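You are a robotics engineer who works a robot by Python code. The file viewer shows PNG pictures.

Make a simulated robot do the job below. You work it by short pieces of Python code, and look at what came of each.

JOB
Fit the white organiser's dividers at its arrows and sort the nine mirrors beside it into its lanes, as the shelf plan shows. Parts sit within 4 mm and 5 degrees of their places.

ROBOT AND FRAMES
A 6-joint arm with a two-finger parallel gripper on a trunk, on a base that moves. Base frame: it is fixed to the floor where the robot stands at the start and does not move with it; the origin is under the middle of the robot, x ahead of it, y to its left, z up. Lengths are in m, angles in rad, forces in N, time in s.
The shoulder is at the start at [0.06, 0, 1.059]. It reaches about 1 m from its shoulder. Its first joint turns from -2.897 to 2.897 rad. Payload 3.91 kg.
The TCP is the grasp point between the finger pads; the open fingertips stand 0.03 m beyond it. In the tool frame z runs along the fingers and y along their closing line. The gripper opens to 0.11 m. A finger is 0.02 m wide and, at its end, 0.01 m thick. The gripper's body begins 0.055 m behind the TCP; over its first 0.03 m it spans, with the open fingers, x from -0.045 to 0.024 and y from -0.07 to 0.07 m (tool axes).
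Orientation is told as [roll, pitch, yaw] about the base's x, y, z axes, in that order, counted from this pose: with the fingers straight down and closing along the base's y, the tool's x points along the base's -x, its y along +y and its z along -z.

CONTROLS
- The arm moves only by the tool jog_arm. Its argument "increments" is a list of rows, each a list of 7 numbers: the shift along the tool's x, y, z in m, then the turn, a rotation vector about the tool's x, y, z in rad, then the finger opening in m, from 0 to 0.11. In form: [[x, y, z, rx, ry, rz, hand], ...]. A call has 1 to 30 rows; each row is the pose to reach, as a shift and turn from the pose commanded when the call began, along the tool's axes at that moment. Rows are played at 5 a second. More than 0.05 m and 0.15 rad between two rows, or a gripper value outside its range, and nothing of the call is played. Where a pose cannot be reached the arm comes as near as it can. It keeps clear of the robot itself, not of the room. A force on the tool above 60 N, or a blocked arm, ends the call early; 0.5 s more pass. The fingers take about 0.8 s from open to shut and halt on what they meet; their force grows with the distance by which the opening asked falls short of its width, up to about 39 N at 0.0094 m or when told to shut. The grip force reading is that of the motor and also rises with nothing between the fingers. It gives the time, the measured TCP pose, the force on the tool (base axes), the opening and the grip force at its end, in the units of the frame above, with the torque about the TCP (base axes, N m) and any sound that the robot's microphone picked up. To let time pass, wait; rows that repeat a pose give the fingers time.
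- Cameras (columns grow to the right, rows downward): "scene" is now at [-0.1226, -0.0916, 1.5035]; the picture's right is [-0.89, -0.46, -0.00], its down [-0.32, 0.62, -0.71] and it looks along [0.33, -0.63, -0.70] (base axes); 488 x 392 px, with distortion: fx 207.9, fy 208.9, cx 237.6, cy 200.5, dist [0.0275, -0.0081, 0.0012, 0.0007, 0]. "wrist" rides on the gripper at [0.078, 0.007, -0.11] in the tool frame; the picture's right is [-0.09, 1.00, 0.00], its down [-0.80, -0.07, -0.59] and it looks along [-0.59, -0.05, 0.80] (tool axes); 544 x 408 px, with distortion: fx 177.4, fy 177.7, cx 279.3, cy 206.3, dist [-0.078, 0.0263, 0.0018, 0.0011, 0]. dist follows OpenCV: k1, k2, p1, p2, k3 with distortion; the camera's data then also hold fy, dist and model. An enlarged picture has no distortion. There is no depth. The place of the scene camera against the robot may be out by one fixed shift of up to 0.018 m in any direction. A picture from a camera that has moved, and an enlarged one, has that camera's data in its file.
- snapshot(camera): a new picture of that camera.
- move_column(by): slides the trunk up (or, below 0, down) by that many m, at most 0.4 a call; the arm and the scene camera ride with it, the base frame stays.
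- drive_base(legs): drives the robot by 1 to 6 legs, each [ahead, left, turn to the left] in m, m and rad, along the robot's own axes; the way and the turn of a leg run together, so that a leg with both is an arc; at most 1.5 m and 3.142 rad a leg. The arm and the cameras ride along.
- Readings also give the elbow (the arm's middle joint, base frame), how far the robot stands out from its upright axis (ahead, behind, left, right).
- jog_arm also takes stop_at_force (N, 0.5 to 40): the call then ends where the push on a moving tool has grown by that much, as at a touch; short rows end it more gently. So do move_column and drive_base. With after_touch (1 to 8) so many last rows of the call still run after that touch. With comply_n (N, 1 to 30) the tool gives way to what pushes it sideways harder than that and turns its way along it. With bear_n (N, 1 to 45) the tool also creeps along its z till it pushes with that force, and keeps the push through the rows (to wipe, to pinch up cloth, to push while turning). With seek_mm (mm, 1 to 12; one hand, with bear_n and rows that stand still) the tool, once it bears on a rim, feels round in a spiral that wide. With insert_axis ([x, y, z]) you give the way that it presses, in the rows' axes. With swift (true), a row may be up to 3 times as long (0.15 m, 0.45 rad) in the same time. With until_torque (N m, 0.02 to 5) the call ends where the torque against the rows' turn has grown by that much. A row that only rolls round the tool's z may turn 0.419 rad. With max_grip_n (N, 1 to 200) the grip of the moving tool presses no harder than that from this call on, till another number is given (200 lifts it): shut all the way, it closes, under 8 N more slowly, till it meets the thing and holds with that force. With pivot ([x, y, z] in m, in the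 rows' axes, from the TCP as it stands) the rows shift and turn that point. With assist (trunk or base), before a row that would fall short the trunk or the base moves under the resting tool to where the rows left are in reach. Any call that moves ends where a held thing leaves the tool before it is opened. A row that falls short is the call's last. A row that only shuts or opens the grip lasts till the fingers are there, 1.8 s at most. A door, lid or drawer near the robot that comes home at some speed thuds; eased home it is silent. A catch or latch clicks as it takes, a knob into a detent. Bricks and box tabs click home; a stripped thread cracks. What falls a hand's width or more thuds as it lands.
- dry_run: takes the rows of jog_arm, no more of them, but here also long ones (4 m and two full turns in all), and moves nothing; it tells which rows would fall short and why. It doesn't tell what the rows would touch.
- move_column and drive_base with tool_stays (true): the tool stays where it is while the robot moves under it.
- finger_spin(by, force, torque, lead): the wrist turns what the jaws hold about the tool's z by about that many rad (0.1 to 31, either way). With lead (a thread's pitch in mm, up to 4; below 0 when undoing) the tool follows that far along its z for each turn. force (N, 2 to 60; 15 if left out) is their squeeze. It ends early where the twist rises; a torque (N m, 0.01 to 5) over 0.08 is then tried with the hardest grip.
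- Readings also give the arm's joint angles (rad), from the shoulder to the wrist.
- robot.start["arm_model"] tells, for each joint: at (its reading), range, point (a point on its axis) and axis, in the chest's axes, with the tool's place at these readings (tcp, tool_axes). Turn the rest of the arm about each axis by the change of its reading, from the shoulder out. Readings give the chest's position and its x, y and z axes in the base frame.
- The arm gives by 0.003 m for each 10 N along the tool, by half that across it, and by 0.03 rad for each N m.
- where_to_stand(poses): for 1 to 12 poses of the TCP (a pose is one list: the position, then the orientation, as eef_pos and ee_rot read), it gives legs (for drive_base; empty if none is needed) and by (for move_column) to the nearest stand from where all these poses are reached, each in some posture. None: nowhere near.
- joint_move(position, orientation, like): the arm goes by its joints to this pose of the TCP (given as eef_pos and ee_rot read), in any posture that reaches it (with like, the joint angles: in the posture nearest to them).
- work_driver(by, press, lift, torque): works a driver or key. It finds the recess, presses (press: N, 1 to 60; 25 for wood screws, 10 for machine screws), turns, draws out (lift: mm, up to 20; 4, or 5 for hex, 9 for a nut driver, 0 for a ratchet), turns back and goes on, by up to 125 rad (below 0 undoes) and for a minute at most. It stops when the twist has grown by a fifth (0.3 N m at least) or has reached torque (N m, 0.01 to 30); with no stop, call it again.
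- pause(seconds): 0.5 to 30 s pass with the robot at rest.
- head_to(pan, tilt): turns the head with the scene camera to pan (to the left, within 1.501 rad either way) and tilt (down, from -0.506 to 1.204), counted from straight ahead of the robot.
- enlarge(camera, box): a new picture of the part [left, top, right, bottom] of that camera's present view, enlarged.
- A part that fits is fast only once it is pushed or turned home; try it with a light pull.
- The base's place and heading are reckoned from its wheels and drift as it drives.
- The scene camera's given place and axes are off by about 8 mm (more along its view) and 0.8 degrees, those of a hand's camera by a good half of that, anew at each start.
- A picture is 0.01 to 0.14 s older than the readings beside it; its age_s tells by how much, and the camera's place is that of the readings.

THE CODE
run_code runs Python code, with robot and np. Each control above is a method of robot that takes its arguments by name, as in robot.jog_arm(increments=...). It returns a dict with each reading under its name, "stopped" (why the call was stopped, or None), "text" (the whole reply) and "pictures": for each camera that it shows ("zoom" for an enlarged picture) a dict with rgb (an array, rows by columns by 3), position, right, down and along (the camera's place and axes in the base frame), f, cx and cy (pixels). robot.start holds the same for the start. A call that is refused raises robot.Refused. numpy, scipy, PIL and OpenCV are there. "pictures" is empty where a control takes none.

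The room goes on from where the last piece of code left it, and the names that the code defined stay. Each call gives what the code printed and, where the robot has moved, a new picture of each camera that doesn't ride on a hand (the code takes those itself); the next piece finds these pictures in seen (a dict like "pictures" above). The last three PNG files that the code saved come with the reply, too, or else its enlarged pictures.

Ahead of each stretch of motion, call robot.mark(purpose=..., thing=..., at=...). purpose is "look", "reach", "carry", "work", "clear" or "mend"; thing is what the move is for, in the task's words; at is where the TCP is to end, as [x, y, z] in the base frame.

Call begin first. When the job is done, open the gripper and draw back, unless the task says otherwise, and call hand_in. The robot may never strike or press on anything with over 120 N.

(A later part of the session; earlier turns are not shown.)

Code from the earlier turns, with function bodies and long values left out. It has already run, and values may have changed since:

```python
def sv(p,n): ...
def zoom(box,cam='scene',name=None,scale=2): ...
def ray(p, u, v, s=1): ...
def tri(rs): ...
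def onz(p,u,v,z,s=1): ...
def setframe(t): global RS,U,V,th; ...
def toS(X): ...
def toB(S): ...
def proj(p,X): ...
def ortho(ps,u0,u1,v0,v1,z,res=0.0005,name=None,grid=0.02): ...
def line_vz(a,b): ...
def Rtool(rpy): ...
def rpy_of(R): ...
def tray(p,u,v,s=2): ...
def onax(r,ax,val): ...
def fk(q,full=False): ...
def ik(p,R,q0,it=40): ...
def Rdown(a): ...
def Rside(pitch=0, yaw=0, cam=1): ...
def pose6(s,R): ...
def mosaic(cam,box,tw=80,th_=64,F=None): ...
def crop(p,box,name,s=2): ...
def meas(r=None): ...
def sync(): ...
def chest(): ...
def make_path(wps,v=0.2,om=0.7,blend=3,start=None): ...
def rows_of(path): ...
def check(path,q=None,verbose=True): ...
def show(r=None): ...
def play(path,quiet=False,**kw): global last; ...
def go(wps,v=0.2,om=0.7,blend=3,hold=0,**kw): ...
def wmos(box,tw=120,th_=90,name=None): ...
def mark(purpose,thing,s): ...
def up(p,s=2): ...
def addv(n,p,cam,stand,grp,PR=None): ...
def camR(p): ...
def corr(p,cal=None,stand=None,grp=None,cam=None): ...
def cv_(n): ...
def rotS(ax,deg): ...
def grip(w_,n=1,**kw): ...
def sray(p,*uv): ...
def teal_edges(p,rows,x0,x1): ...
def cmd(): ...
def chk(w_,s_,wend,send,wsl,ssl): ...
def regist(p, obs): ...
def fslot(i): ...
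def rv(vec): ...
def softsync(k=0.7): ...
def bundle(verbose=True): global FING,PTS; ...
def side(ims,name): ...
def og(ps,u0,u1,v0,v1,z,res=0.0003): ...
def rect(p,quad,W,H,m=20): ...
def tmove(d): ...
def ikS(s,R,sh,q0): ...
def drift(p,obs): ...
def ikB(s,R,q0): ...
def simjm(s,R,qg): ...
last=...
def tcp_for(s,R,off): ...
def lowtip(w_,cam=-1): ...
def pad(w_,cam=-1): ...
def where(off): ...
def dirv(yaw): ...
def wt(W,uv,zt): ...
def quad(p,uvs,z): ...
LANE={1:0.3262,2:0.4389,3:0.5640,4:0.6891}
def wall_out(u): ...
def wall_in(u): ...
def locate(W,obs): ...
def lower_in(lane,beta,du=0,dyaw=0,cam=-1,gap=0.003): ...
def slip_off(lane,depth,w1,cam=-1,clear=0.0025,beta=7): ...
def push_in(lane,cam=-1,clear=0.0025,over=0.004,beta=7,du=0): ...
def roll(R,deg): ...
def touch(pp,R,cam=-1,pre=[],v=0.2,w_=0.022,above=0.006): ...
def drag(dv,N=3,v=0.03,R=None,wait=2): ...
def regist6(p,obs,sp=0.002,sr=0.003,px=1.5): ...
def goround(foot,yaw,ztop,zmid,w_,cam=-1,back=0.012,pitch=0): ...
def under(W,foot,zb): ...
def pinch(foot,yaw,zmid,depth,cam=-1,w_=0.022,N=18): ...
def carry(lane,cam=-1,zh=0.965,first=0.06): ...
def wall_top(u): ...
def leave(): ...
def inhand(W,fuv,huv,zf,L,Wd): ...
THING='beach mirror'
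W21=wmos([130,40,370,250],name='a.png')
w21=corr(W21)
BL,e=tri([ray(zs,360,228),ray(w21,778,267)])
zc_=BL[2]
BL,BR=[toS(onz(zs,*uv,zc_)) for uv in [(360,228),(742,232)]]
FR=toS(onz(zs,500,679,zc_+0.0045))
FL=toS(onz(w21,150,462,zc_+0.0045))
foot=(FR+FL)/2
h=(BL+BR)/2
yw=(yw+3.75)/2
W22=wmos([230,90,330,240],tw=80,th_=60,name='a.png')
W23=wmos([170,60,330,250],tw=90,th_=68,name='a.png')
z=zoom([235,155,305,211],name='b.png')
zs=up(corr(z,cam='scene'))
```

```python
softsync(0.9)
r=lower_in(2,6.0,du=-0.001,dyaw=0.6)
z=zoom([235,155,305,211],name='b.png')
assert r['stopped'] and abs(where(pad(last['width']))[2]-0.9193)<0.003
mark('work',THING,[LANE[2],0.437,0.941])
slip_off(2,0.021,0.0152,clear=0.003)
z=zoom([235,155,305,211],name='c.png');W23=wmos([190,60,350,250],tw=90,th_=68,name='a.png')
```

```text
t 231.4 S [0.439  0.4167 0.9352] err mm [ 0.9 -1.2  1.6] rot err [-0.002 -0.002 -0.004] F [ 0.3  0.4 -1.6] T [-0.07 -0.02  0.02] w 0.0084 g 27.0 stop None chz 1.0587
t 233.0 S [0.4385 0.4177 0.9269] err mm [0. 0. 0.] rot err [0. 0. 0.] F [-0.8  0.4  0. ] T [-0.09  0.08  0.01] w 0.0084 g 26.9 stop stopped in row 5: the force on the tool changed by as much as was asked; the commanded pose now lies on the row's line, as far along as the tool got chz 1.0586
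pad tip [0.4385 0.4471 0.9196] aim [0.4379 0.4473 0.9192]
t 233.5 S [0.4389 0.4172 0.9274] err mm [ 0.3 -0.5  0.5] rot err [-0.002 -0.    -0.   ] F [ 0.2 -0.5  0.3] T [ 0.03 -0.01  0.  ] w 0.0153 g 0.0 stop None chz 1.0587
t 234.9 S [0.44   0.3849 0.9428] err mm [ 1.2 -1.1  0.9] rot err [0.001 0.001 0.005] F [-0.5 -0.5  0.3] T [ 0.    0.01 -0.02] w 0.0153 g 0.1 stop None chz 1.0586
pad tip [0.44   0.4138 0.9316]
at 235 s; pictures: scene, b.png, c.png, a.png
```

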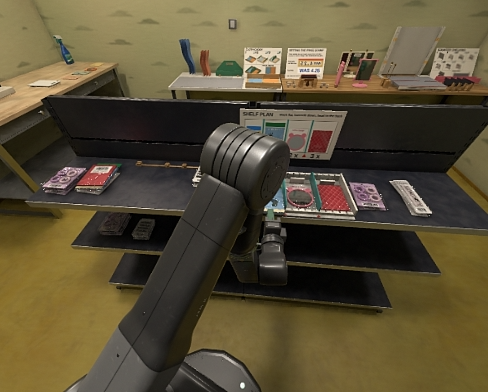

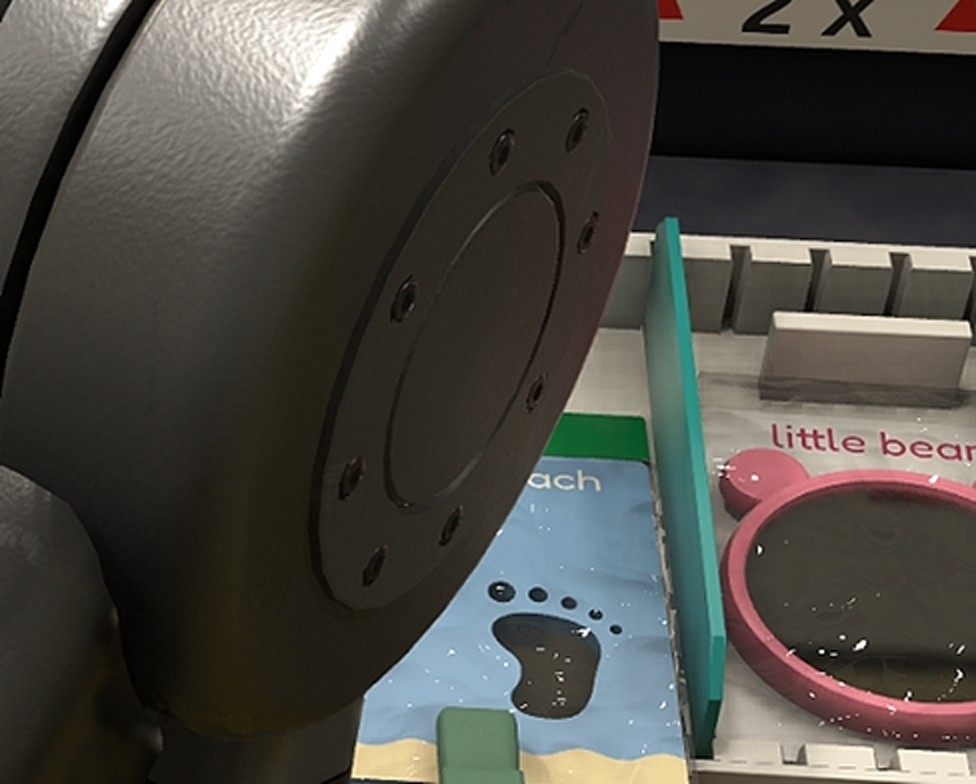

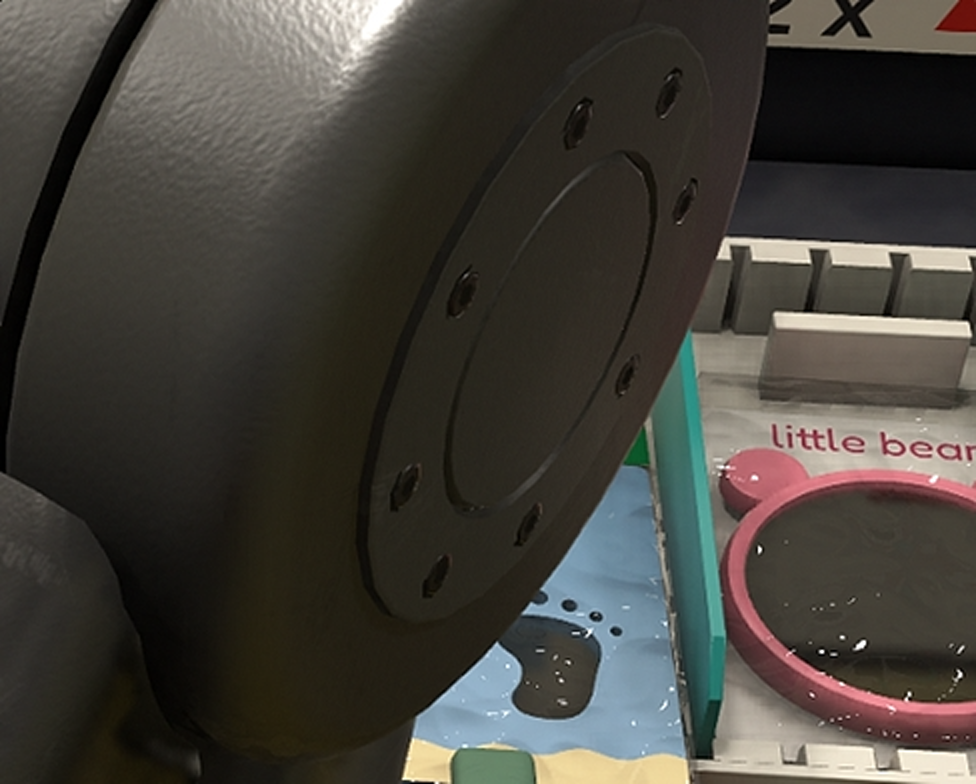

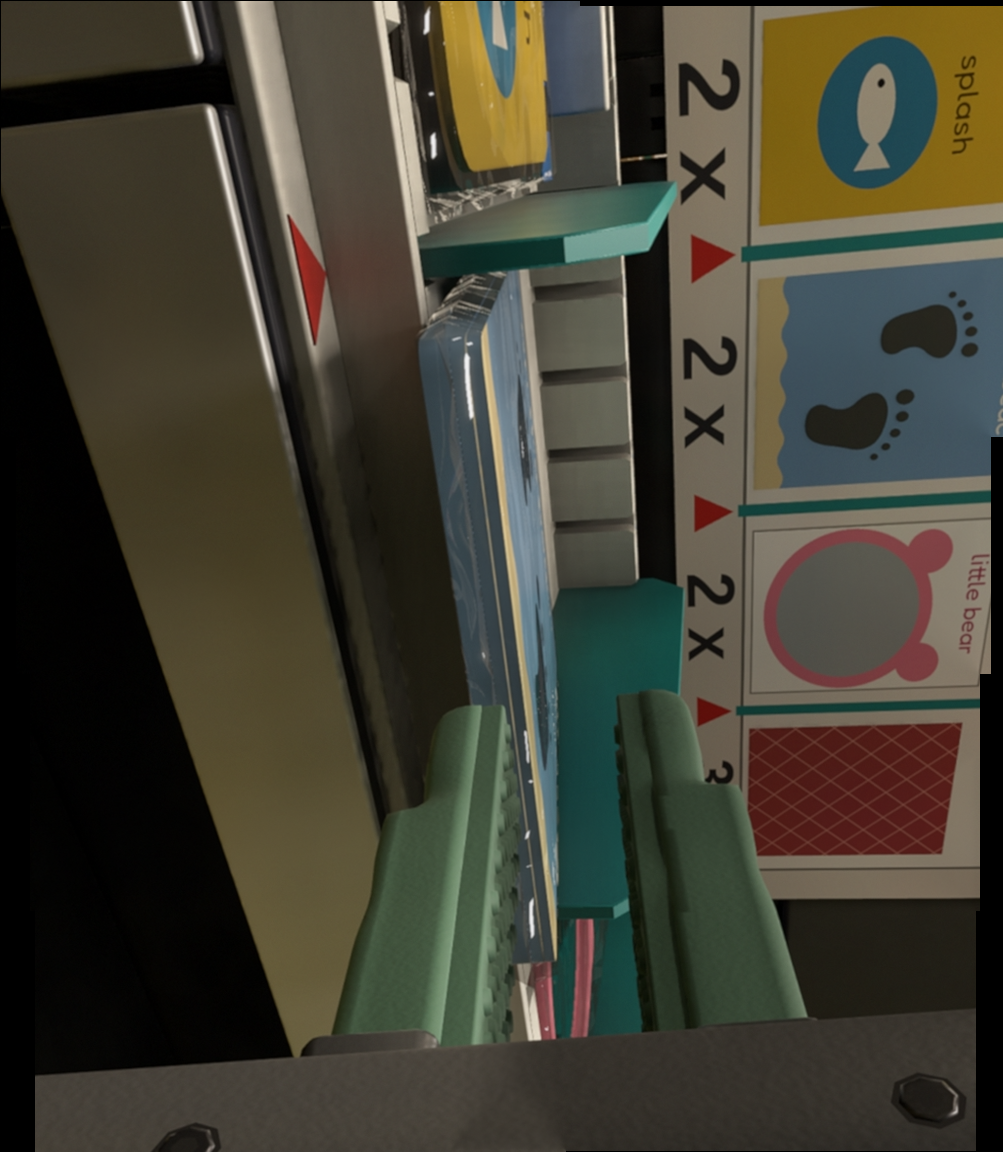

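```python
show()
```

```text
t 234.9 S [0.44   0.3849 0.9428] err mm [ 1.2 -1.1  0.9] rot err [0.001 0.001 0.005] F [-0.5 -0.5  0.3] T [ 0.    0.01 -0.02] w 0.0153 g 0.1 stop None chz 1.0586
at 235 s; pictures: none, as the robot has not moved
```

```python
r=push_in(2,clear=0.0025,over=0.0045)
z2=zoom([235,155,305,211],name='a.png')
W=wmos([190,60,350,250],tw=90,th_=68,name='b.png')
zA_new=zoom([70,155,130,203],name='c.png')
```

```text
t 237.5 S [0.4384 0.4376 0.944 ] err mm [-0.3 -0.1  2.6] rot err [ 0.001 -0.001  0.005] F [-0.2  0.5  0.2] T [-0.01 -0.02  0.02] w 0.0153 g 0.1 stop None chz 1.0587
pad tip [0.4385 0.4665 0.9328] wall in 0.4621055
at 238 s; pictures: scene, a.png, b.png, c.png
```

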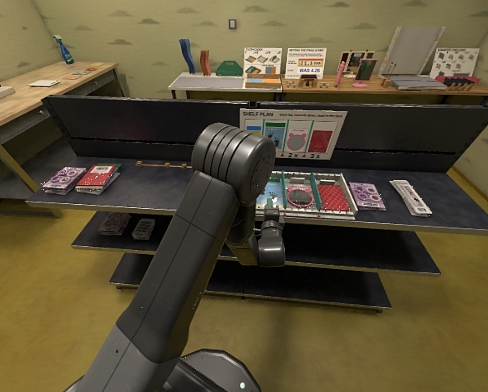

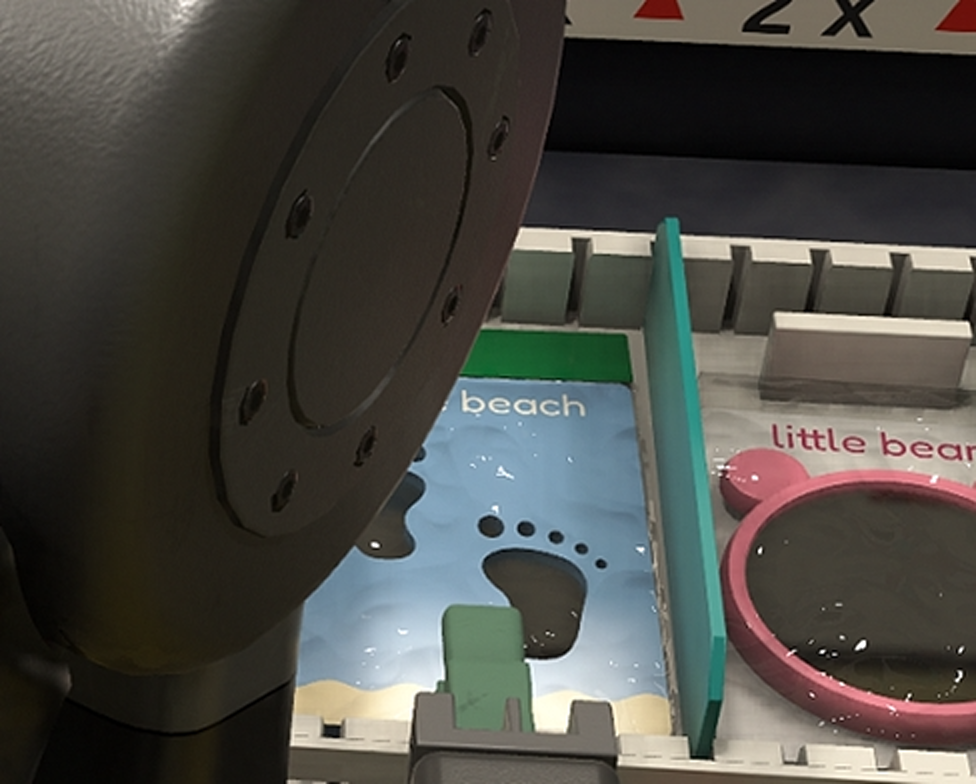

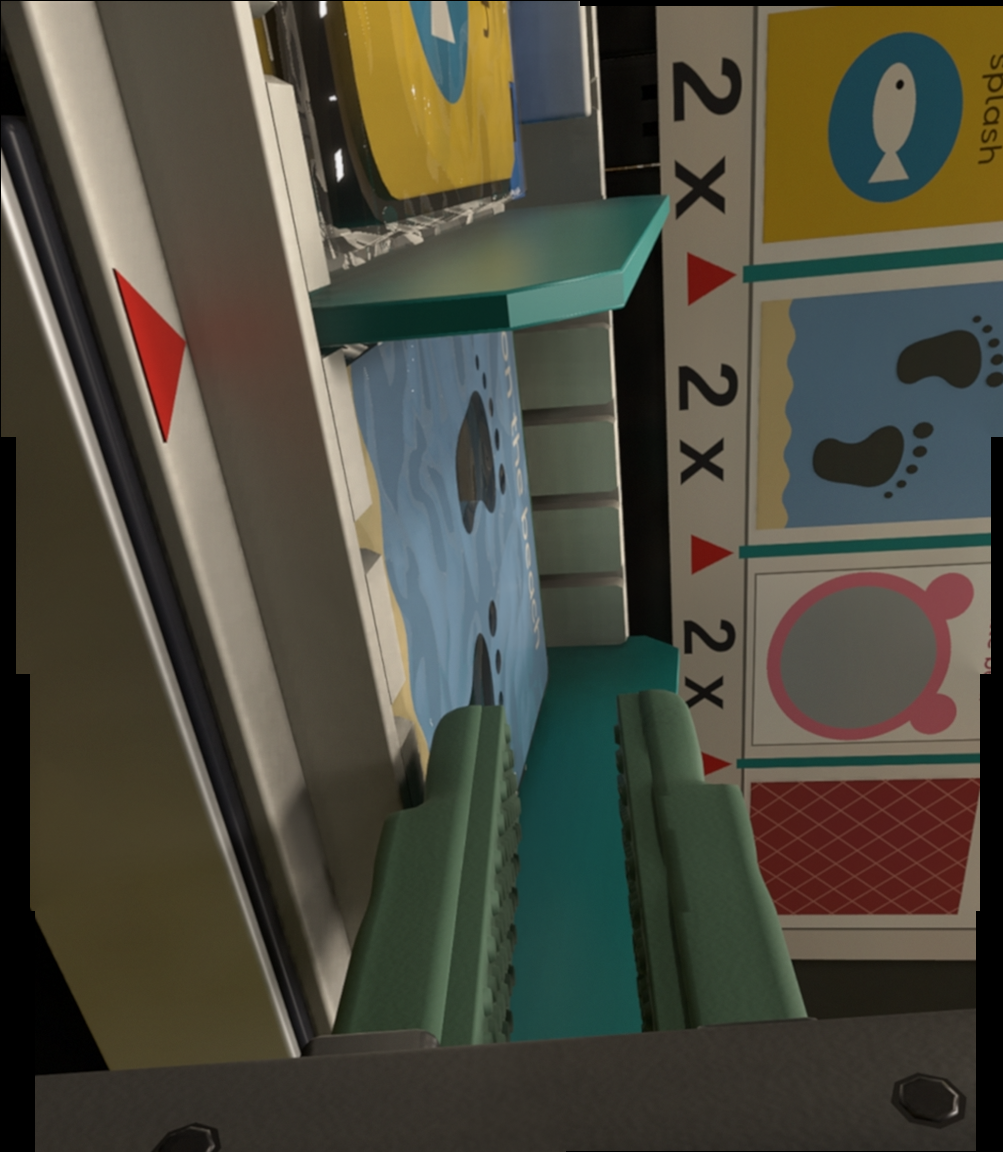

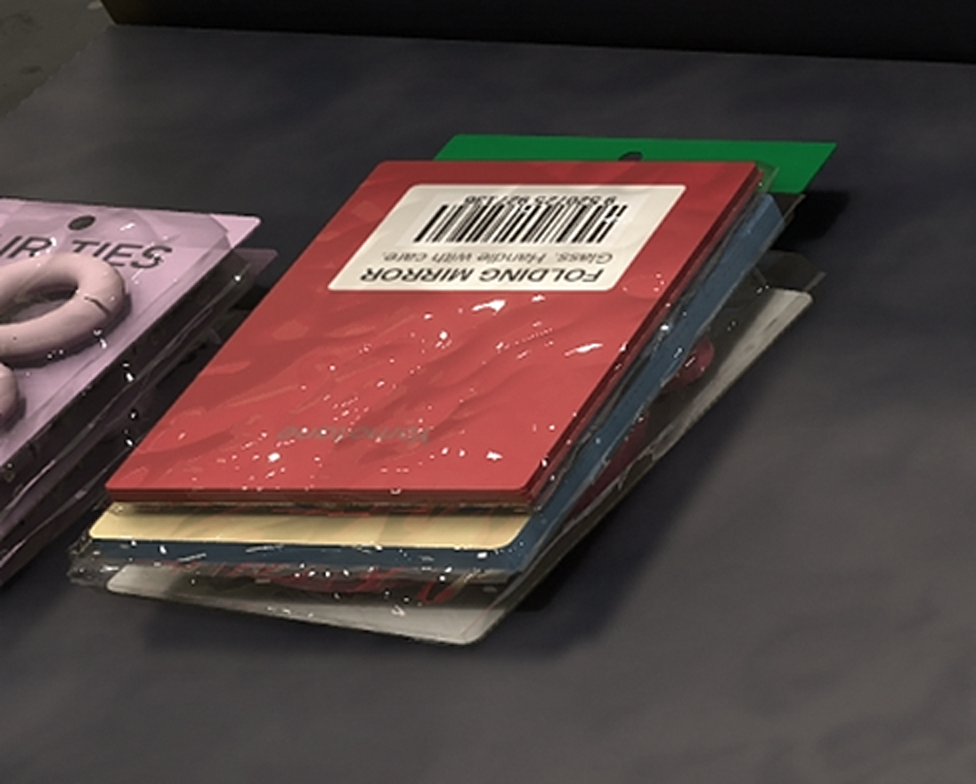

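```python
zA=up(corr(zA_new,cam='scene'))
for z_ in (0.928,0.932,0.936):
    Q=quad(zA,[(106,489),(528,490),(756,161),(382,161)],z_);print(Q.round(4))
am=robot.start['arm_model'];print([ (j['range']) for j in am['joints']] if 'joints' in am else am)
q0=np.array(last['joint angles']);print(q0.round(2))
def tr(n,s,R,q):
    q1,e=ikB(s,R,q);print(n,q1.round(2),np.round(e,4));return q1
q=tr('mid',[0.1,0.45,0.99],Rside(15,0,-1),q0)
q=tr('touch',[-0.31,0.57,0.96],Rside(27,3.5,-1),q)
q=tr('pinch1',[-0.36,0.45,0.928],Rside(0,-26.5,-1),q)
qq=q
for sg in (1,-1):
    q=qq
    for a in (30,60,90,120,150,180):
        q=tr('roll %d'%(sg*a),[-0.36+0.44*a/180,0.40,1.02],roll(Rside(0,-26.5-33.5*a/180,-1),sg*a),q)
    q=tr('set',[0.08,0.403,0.905],Rside(0,-60,1),q)
    q=tr('mid',[0.15,0.35,0.905],Rside(0,-10,1),q)
    q=tr('pinch2',[0.22,0.40,0.905],Rside(0,45,1),q)
    q=tr('mid',[0.45,0.41,0.98],Rside(0,0,1),q)
    q=tr('lane4',[0.635,0.42,0.925],Rside(0,-45,1),q)
    q=tr('push',[0.689,0.436,0.94],Rside(5,0,1),q)
print(list(PTS))
```

```text
foot [-0.3079  0.52    0.928 ] head [-0.3196  0.6636  0.928 ] len 0.1441 wid 0.1081 yaw 4.67 4.36
[[-0.3622  0.5159  0.928 ]
 [-0.2536  0.524   0.928 ]
 [-0.2661  0.6677  0.928 ]
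 [-0.3732  0.6594  0.928 ]]
foot [-0.3032  0.5157  0.932 ] head [-0.3148  0.6582  0.932 ] len 0.1431 wid 0.1074 yaw 4.67 4.36
[[-0.3571  0.5116  0.932 ]
 [-0.2493  0.5197  0.932 ]
 [-0.2616  0.6624  0.932 ]
 [-0.368   0.6541  0.932 ]]
foot [-0.2985  0.5113  0.936 ] head [-0.31    0.6529  0.936 ] len 0.1421 wid 0.1066 yaw 4.67 4.36
[[-0.352   0.5073  0.936 ]
 [-0.2449  0.5154  0.936 ]
 [-0.2572  0.657   0.936 ]
 [-0.3628  0.6488  0.936 ]]
{'at': [0.70983, 0.13491, 0.0, 1.6057, 0.0, 1.4008, -0.70983], 'range': [[-2.86234, 2.86234], [-1.46608, 2.05949], [0.0, 0.0], [0.03491, 2.6529], [-2.86234, 2.86234], [-2.00713, 2.00713], [-3.00197, 3.00197]], 'point': [[0.06, 0.0006, -0.1799], [0.0599, 0.0007, 0.0001], [0.0731, -0.0106, 0.128], [0.0662, -0.0045, 0.4329], [0.1459, -0.073, 0.3642], [0.2865, -0.2796, 0.323], [0.2865, -0.2797, 0.253]], 'axis': [[0.0, -0.0006, -1.0], [0.6517, 0.7585, -0.0005], [0.0, 0.0, 0.0], [0.6517, 0.7585, -0.0005], [0.7476, -0.6424, -0.1686], [0.6517, 0.7585, -0.0005], [0.0001, -0.0007, -1.0]], 'slides': [False, False, False, False, False, False, False], 'tcp': [0.2865, -0.2798, 0.118], 'tool_axes': [[-1.0, 0.0, -0.0001], [0.0, 1.0, -0.0007], [0.0001, -0.0007, -1.0]]}
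[ 1.7   1.05  0.    1.76 -0.56 -1.17  1.74]
mid [ 0.85  0.8   0.    1.82  0.43 -0.82  1.35] 0.0
touch [ 0.49  1.2   0.    0.65  1.99 -0.61 -0.17] 0.0
pinch1 [ 0.18  1.49  0.    0.37  1.54 -1.47  0.3 ] 0.0
roll 30 [ 0.17  1.19  0.    0.78  1.57 -1.56  0.92] 0.0
roll 60 [ 0.24  1.12  0.    0.95  1.58 -1.59  1.54] 0.0
roll 90 [ 0.32  1.06  0.    1.09  1.59 -1.61  2.15] 0.0
roll 120 [ 0.41  1.01  0.    1.21  1.6  -1.61  2.74] 0.0
roll 150 [ 0.51  0.98  0.    1.3   1.6  -1.61  3.  ] 0.0971
roll 180 [ 0.63  0.95  0.    1.37  1.59 -1.59  3.  ] 0.2674
set [ 0.63  1.2   0.    1.3   1.59 -1.59  3.  ] 0.3192
mid [ 0.8   1.2   0.    1.99  0.55 -1.62  3.  ] 0.521
pinch2 [ 1.6   1.2   0.    1.83 -1.21 -1.53  3.  ] 0.5453
mid [ 1.75  1.02  0.    1.81 -0.6  -1.31  3.  ] 0.5649
lane4 [ 1.73  1.19  0.    1.39  0.28 -1.02  3.  ] 0.4687
push [ 2.09  1.28  0.    1.16 -1.09 -1.09  3.  ] 0.6968
roll -30 [ 0.17  1.19  0.    0.78  1.57 -1.56 -0.12] 0.0
roll -60 [ 0.24  1.12  0.    0.95  1.58 -1.59 -0.55] 0.0001
roll -90 [ 0.32  1.06  0.    1.09  1.59 -1.61 -0.99] 0.0
roll -120 [ 0.41  1.01  0.    1.21  1.6  -1.61 -1.45] 0.0
roll -150 [ 0.51  0.98  0.    1.3   1.6  -1.61 -1.91] 0.0
roll -180 [ 0.63  0.95  0.    1.37  1.59 -1.59 -2.39] 0.0
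set [ 0.63  1.2   0.    1.3   1.59 -1.59 -2.22] 0.0
mid [ 0.8   1.2   0.    1.99  0.55 -1.62 -1.54] 0.0
pinch2 [ 1.6   1.2   0.    1.83 -1.21 -1.53 -1.46] 0.0
mid [ 1.75  1.02  0.    1.81 -0.6  -1.31 -1.4 ] 0.0
lane4 [ 1.73  1.19  0.    1.39  0.28 -1.02 -1.72] 0.0
push [ 2.09  1.28  0.    1.16 -1.09 -1.1  -0.96] 0.0001
['splash hole', 'eye', 'beach hole', 'blue hole', 'blue cl', 'bear bl', 'bear fl', 'bear fr', 'spl hdr l', 'spl hdr r', 'green r', 'div2 TL', 'div1 TR', 'div1 TL', 'clip hole', 'plan LL', 'div3 TL', 'div2 TR', 'org BL top', 'stop1 TL', 'lip FL', 'arrow1', 'arrow2', 'arrow3', 'lip FR', 'wall TFO', 'wall TFI', 'a1L', 'a1R', 'a2L', 'a2R', 's3TFL', 's3TFR', 's3BFL', 's3BFR', 's4TFL', 's4BFL', 'f1', 'f2', 'f3', 'f5', 'f6', 'dtop', 'dend', 'a3L', 'a3R', 'rwall TFO', 'rwall TFI']
at 238 s; pictures: none, as the robot has not moved
```

```python
THING='red folding mirror'
softsync(0.6)
yw=4.5;foot=np.array([-0.3045,0.517,0]);pp=foot+0.068*dirv(yw)+[0,0,0.934]
mark('reach',THING,tcp_for(pp,Rside(27,yw,-1),lowtip(0.022)))
r=touch(pp,Rside(27,yw,-1),pre=[leave(),([0.25,0.42,0.985],Rside(10,2,-1),0.022),([-0.22,0.51,1.0],Rside(24,yw,-1),0.022)],v=0.23,above=0.008)
z1=zoom([60,150,140,214],name='a.png')
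```

```text
rows 22 ik err 0.0000 max dq [0.12 0.08 0.   0.16 0.19 0.08 0.19] 
 qmin [ 0.49  0.8   0.    0.67 -0.57 -1.2  -0.21] qmax [ 1.71  1.18  0.    1.99  2.01 -0.54  1.74] qend [ 0.49  1.18  0.    0.67  2.   -0.6  -0.2 ]
t 242.9 S [-0.3079  0.5693  0.9677] err mm [ 0.7  0.1 -5.3] rot err [-0.005 -0.003  0.001] F [-0.   0.4 -0.1] T [-0.04 -0.   -0.02] w 0.0223 g 0.1 stop None chz 1.0585
t 244.2 S [-0.3086  0.5681  0.9658] err mm [0. 0. 0.] rot err [0. 0. 0.] F [ 0.1 -0.5  1.6] T [0.02 0.05 0.03] w 0.0223 g 0.1 stop stopped in row 4: the force on the tool changed by as much as was asked; the commanded pose now lies on the row's line, as far along as the tool got chz 1.0585
tip [-0.3098  0.5836  0.9348]
at 244 s; pictures: scene, a.png
```

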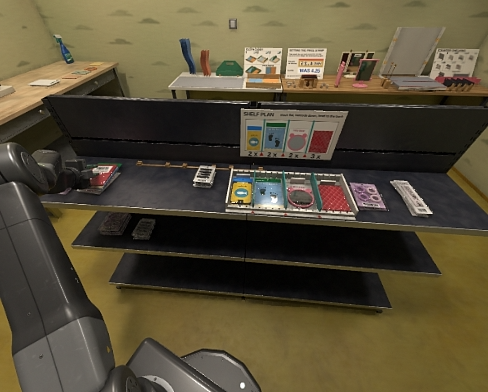

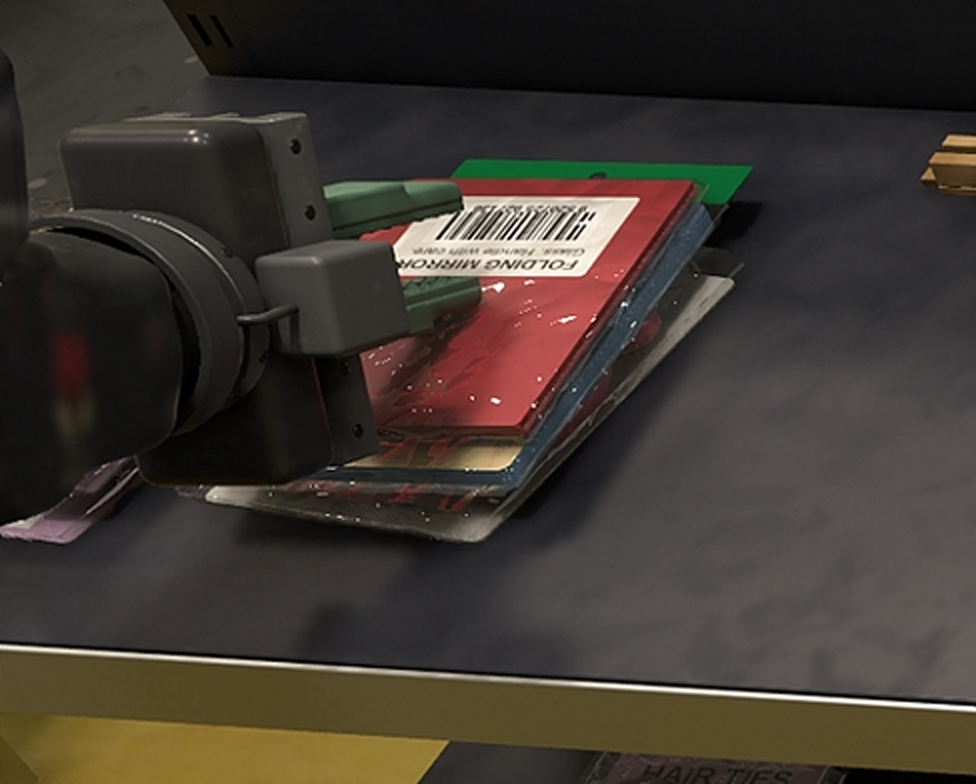

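```python
dv=np.array([0.014,-0.058,0])
mark('work',THING,cmd()+dv)
r=drag(dv,v=0.04)
print(where(lowtip(0.022)))
z1=zoom([50,155,130,219],name='a.png')
W=wmos([150,40,390,250],name='b.png')
zo=zoom([215,105,365,225],name='c.png')
```

```text
t 246.7 S [-0.2943  0.5106  0.9652] err mm [ 0.3  0.5 -0.6] rot err [ 0.001 -0.001 -0.001] F [-1.   1.4  2.5] T [ 0.01  0.05 -0.01] w 0.0219 g 0.0 stop None chz 1.0585
[-0.2955  0.5262  0.9342]
at 247 s; pictures: scene, a.png, b.png, c.png
```

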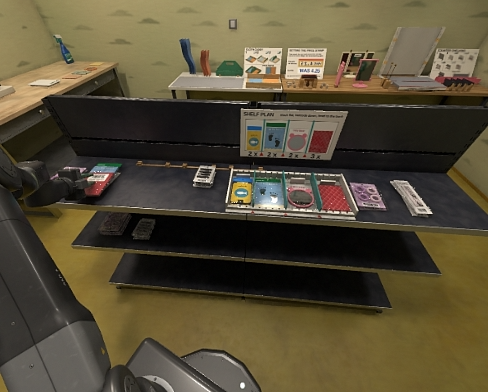

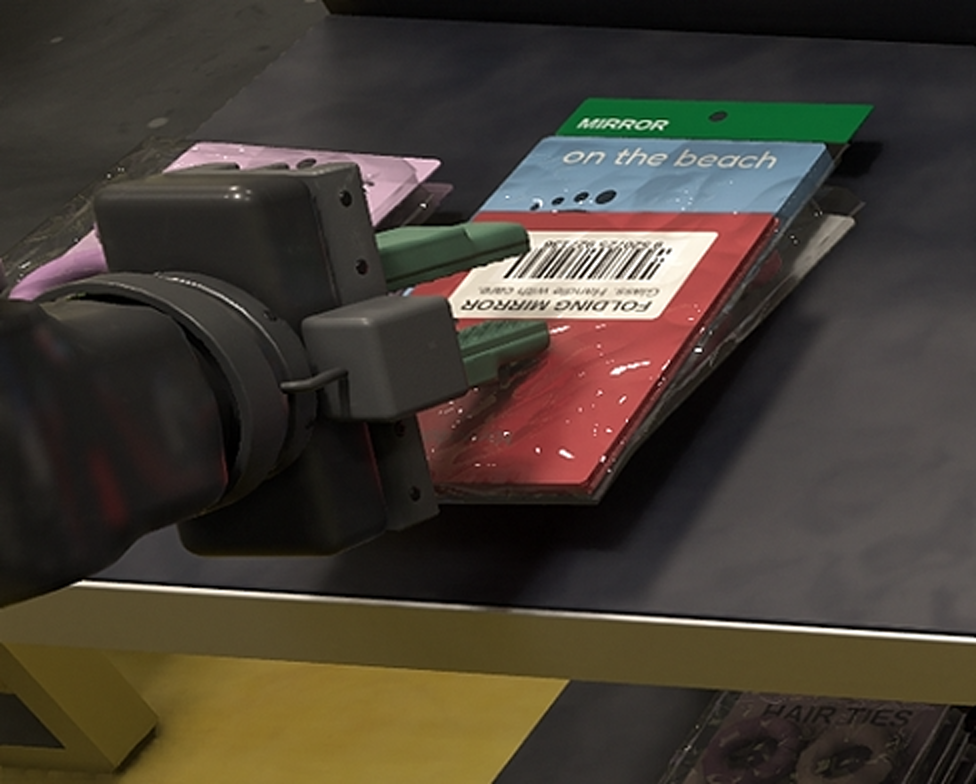

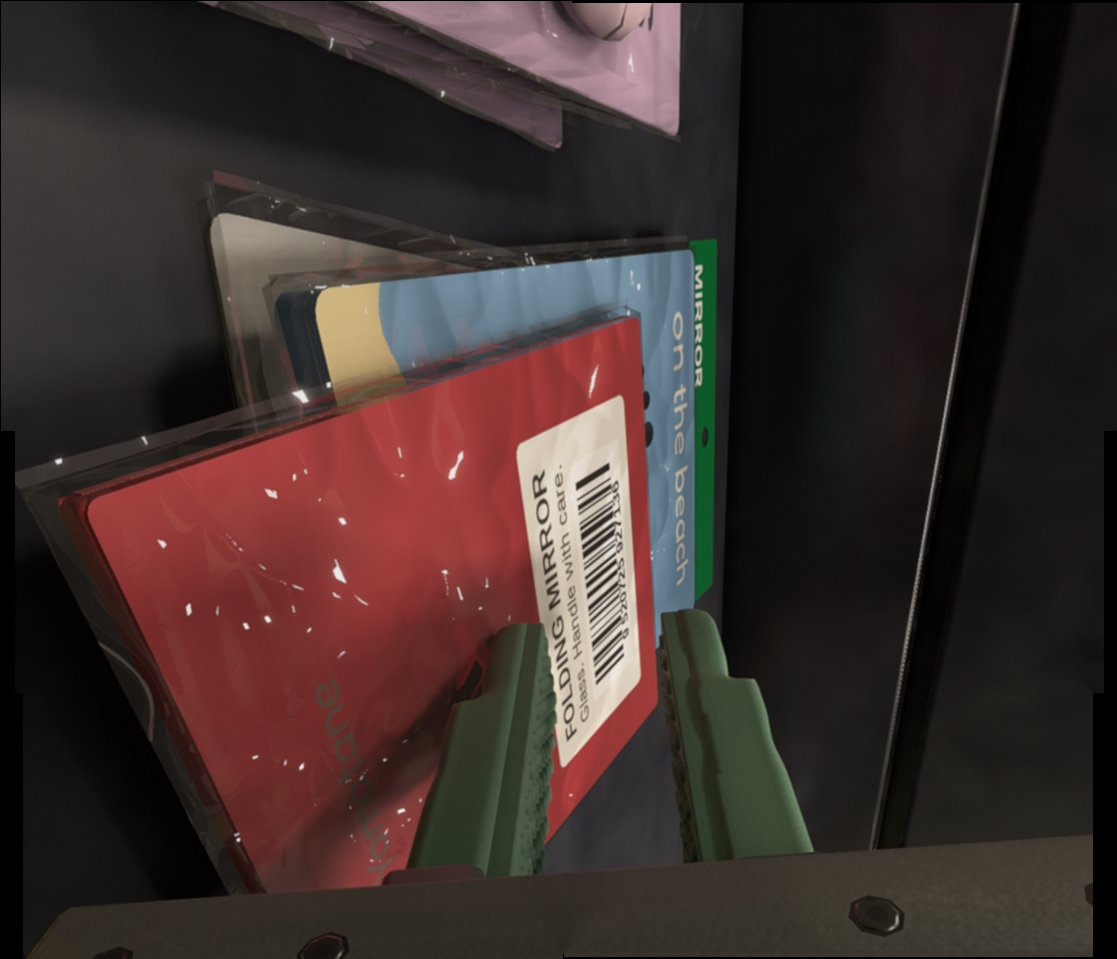

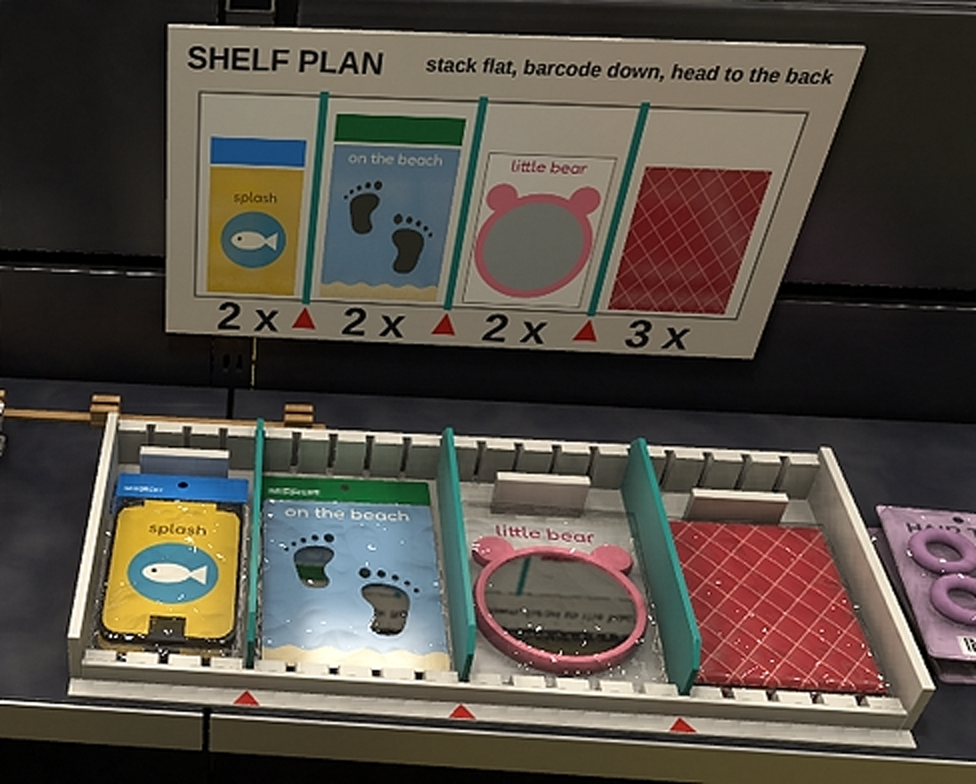

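```python
w_=corr(W);zz=up(corr(z1,cam='scene'))
for z_ in (0.931,0.934):
    print('z',z_)
    P=np.array([toS(onz(w_,*uv,z_)) for uv in [(83,497),(265,893),(657,703),(640,316)]]);print(P.round(4))
    d=P[3]-P[0];x=P[1]-P[0];print('len',np.linalg.norm(d),'yaw',np.degrees(np.arctan2(-d[0],d[1])),np.degrees(np.arctan2(x[1],x[0])),'wid',np.linalg.norm(P[2]-P[3]))
    print(np.array([toS(onz(zz,*uv,z_)) for uv in [(588,484),(778,213),(478,212)]]).round(4))
print('beach FL top',toS(onz(w_,313,289,0.925)),'bear FL',toS(onz(w_,208,212,0.903)))
print('hair ties',toS(onz(w_,680,135,0.93)),toS(onz(w_,560,150,0.903)),toS(onz(w_,215,3,0.903)))
print('shelf edge',[toS(onz(zz,*uv,0.900)).round(4) for uv in [(90,581),(500,607),(950,634)]])
```

```text
z 0.931
[[-0.3475  0.4567  0.931 ]
 [-0.289   0.46    0.931 ]
 [-0.2501  0.6054  0.931 ]
 [-0.3571  0.5988  0.931 ]]
len 0.14239750142096347 yaw 3.8668550248746243 3.2736207359214844 wid 0.10716418947104298
[[-0.2366  0.4628  0.931 ]
 [-0.2469  0.606   0.931 ]
 [-0.3559  0.5977  0.931 ]]
z 0.934
[[-0.348   0.455   0.934 ]
 [-0.2915  0.4583  0.934 ]
 [-0.254   0.5987  0.934 ]
 [-0.3573  0.5923  0.934 ]]
len 0.13755387507044192 yaw 3.8668550248746008 3.273620735921489 wid 0.10351901812481445
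[[-0.2334  0.4598  0.934 ]
 [-0.2437  0.6023  0.934 ]
 [-0.3521  0.5941  0.934 ]]
beach FL top [-0.3653  0.502   0.925 ] bear FL [-0.376   0.5062  0.903 ]
hair ties [-0.3933  0.626   0.93  ] [-0.3922  0.615   0.903 ] [-0.4007  0.517   0.903 ]
shelf edge [array([-0.4067,  0.4354,  0.9   ]), array([-0.2656,  0.435 ,  0.9   ]), array([-0.1144,  0.4352,  0.9   ])]
at 247 s; pictures: none, as the robot has not moved
```

```python
ym=4.0;FL=np.array([-0.3465,0.456,0]);hy=ym-30
tipc=FL+0.017*dirv(ym-90)+0.024*dirv(ym);dep=0.0293;f1=tipc-dep*dirv(hy)
print(dirv(ym-90),tipc,f1)
mark('reach',THING,tcp_for(tipc+[0,0,0.929],Rside(0,hy,-1),[0,0,0.03]))
r=goround(f1,hy,0.934,0.929,0.024,back=0.010)
print(where([0,0,0.03]),last['joint angles'])
W=wmos([190,60,350,250],tw=90,th_=68,name='b.png')
z1=zoom([20,155,130,243],name='a.png')
```

```text
[0.9976 0.0698 0.    ] [-0.3312  0.4811  0.    ] [-0.3441  0.4548  0.    ]
t 249.0 S [-0.3622  0.4184  0.9299] err mm [-0.6 -0.4  0.9] rot err [ 0.003  0.001 -0.004] F [-0.1  0.8 -1.1] T [-0.02  0.02 -0.01] w 0.0222 g 0.0 stop None chz 1.0575
[-0.349   0.4453  0.93  ] [0.141, 1.44, 0.0, 0.489, 1.539, -1.501, 0.363]
at 249 s; pictures: scene, b.png, a.png
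```

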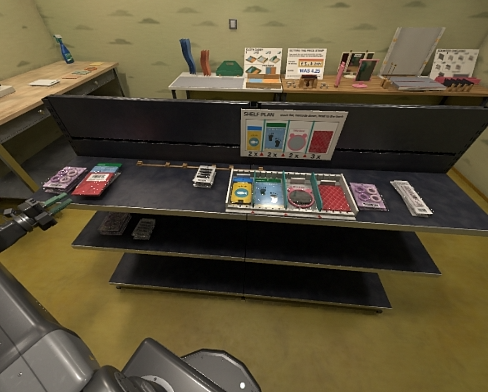

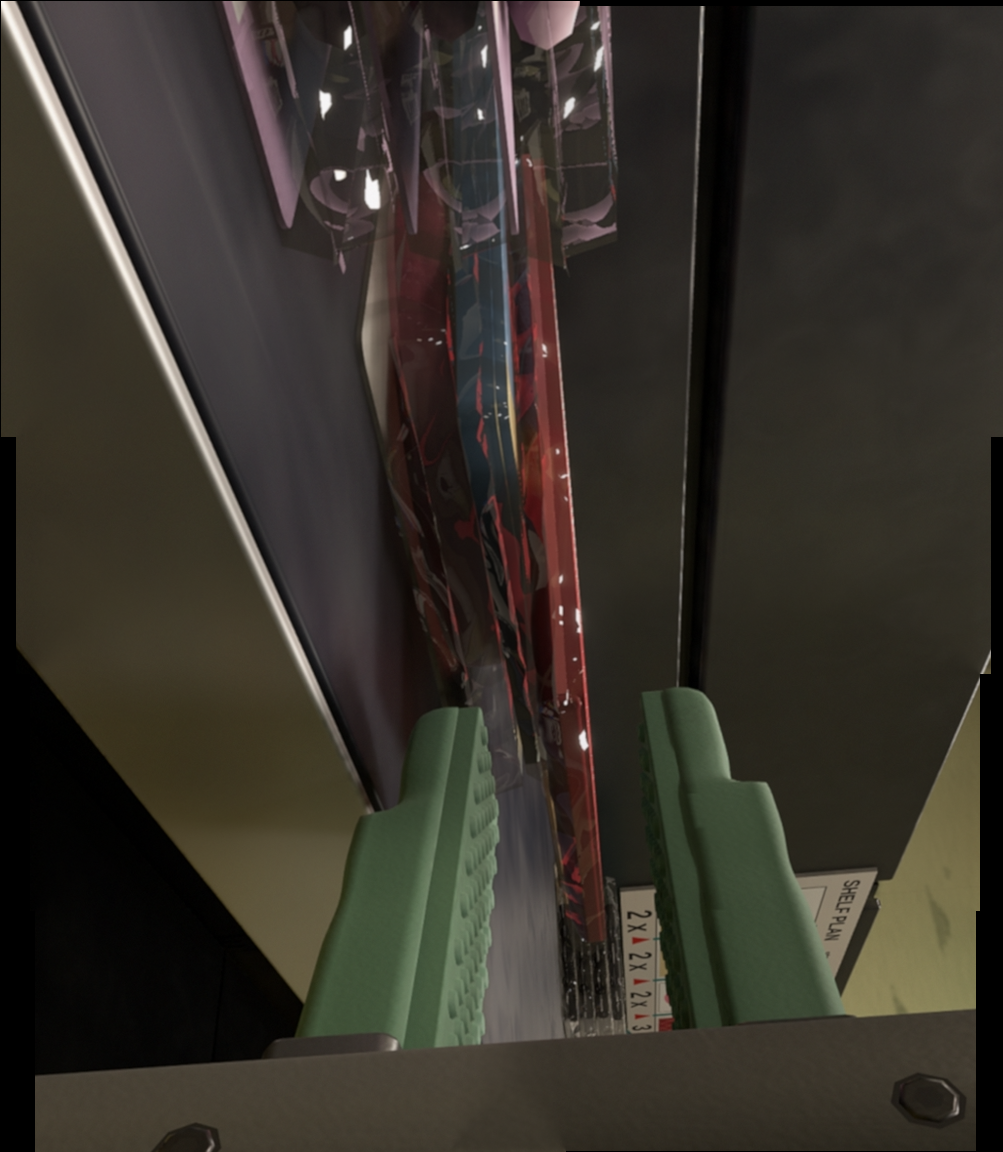

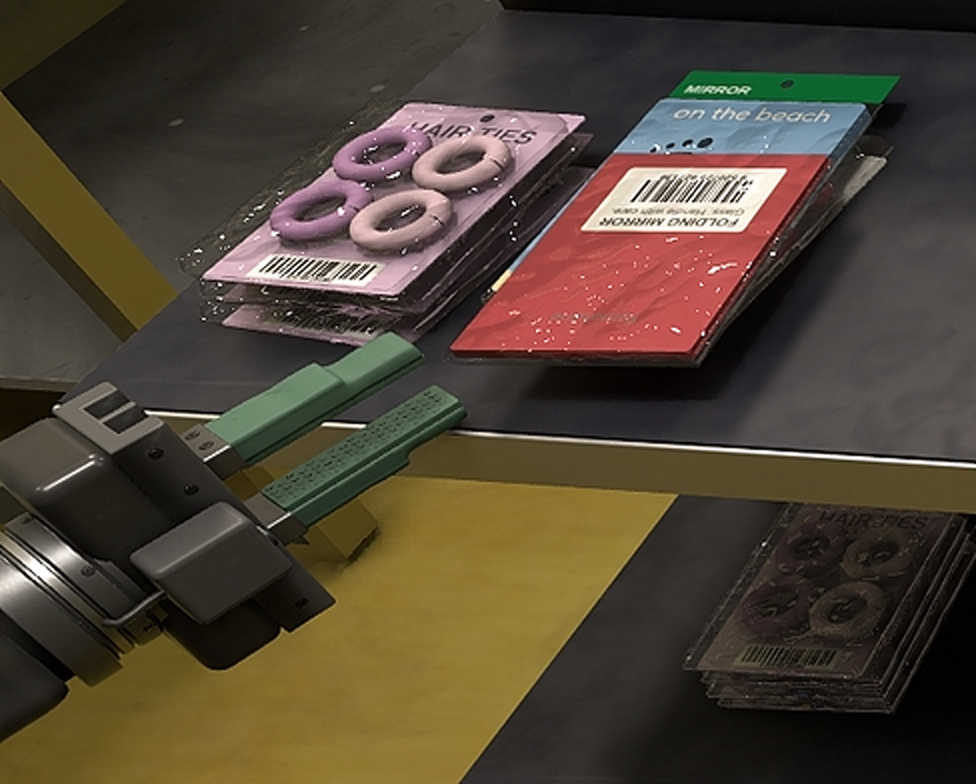

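```python
zz=up(corr(z1,cam='scene'))
quad(zz,[(449,350),(696,352),(830,155),(612,154)],0.931)
r=pinch(f1,hy,0.9298,dep,w_=0.024,N=24)
W=wmos([190,60,350,250],tw=90,th_=68,name='b.png')
z1=zoom([40,155,130,227],name='a.png')
```

```text
foot [-0.2903  0.459   0.931 ] head [-0.3018  0.6017  0.931 ] len 0.1431 wid 0.1097 yaw 4.60 4.17
t 251.3 S [-0.3454  0.4543  0.9295] err mm [-1.1  0.2 -0.3] rot err [ 0.002 -0.002  0.005] F [-0.5 -0.6 -0.2] T [0.05 0.02 0.02] w 0.0222 g 0.0 stop None chz 1.0575
t 253.1 S [-0.3459  0.4545  0.929 ] err mm [-1.5  0.4 -0.8] rot err [-0.001 -0.002  0.005] F [ 0.2 -0.5  0.1] T [0.06 0.05 0.01] w 0.0086 g 22.6 stop None chz 1.0576
tips [-0.3329  0.4816  0.929 ]
at 253 s; pictures: scene, b.png, a.png
```

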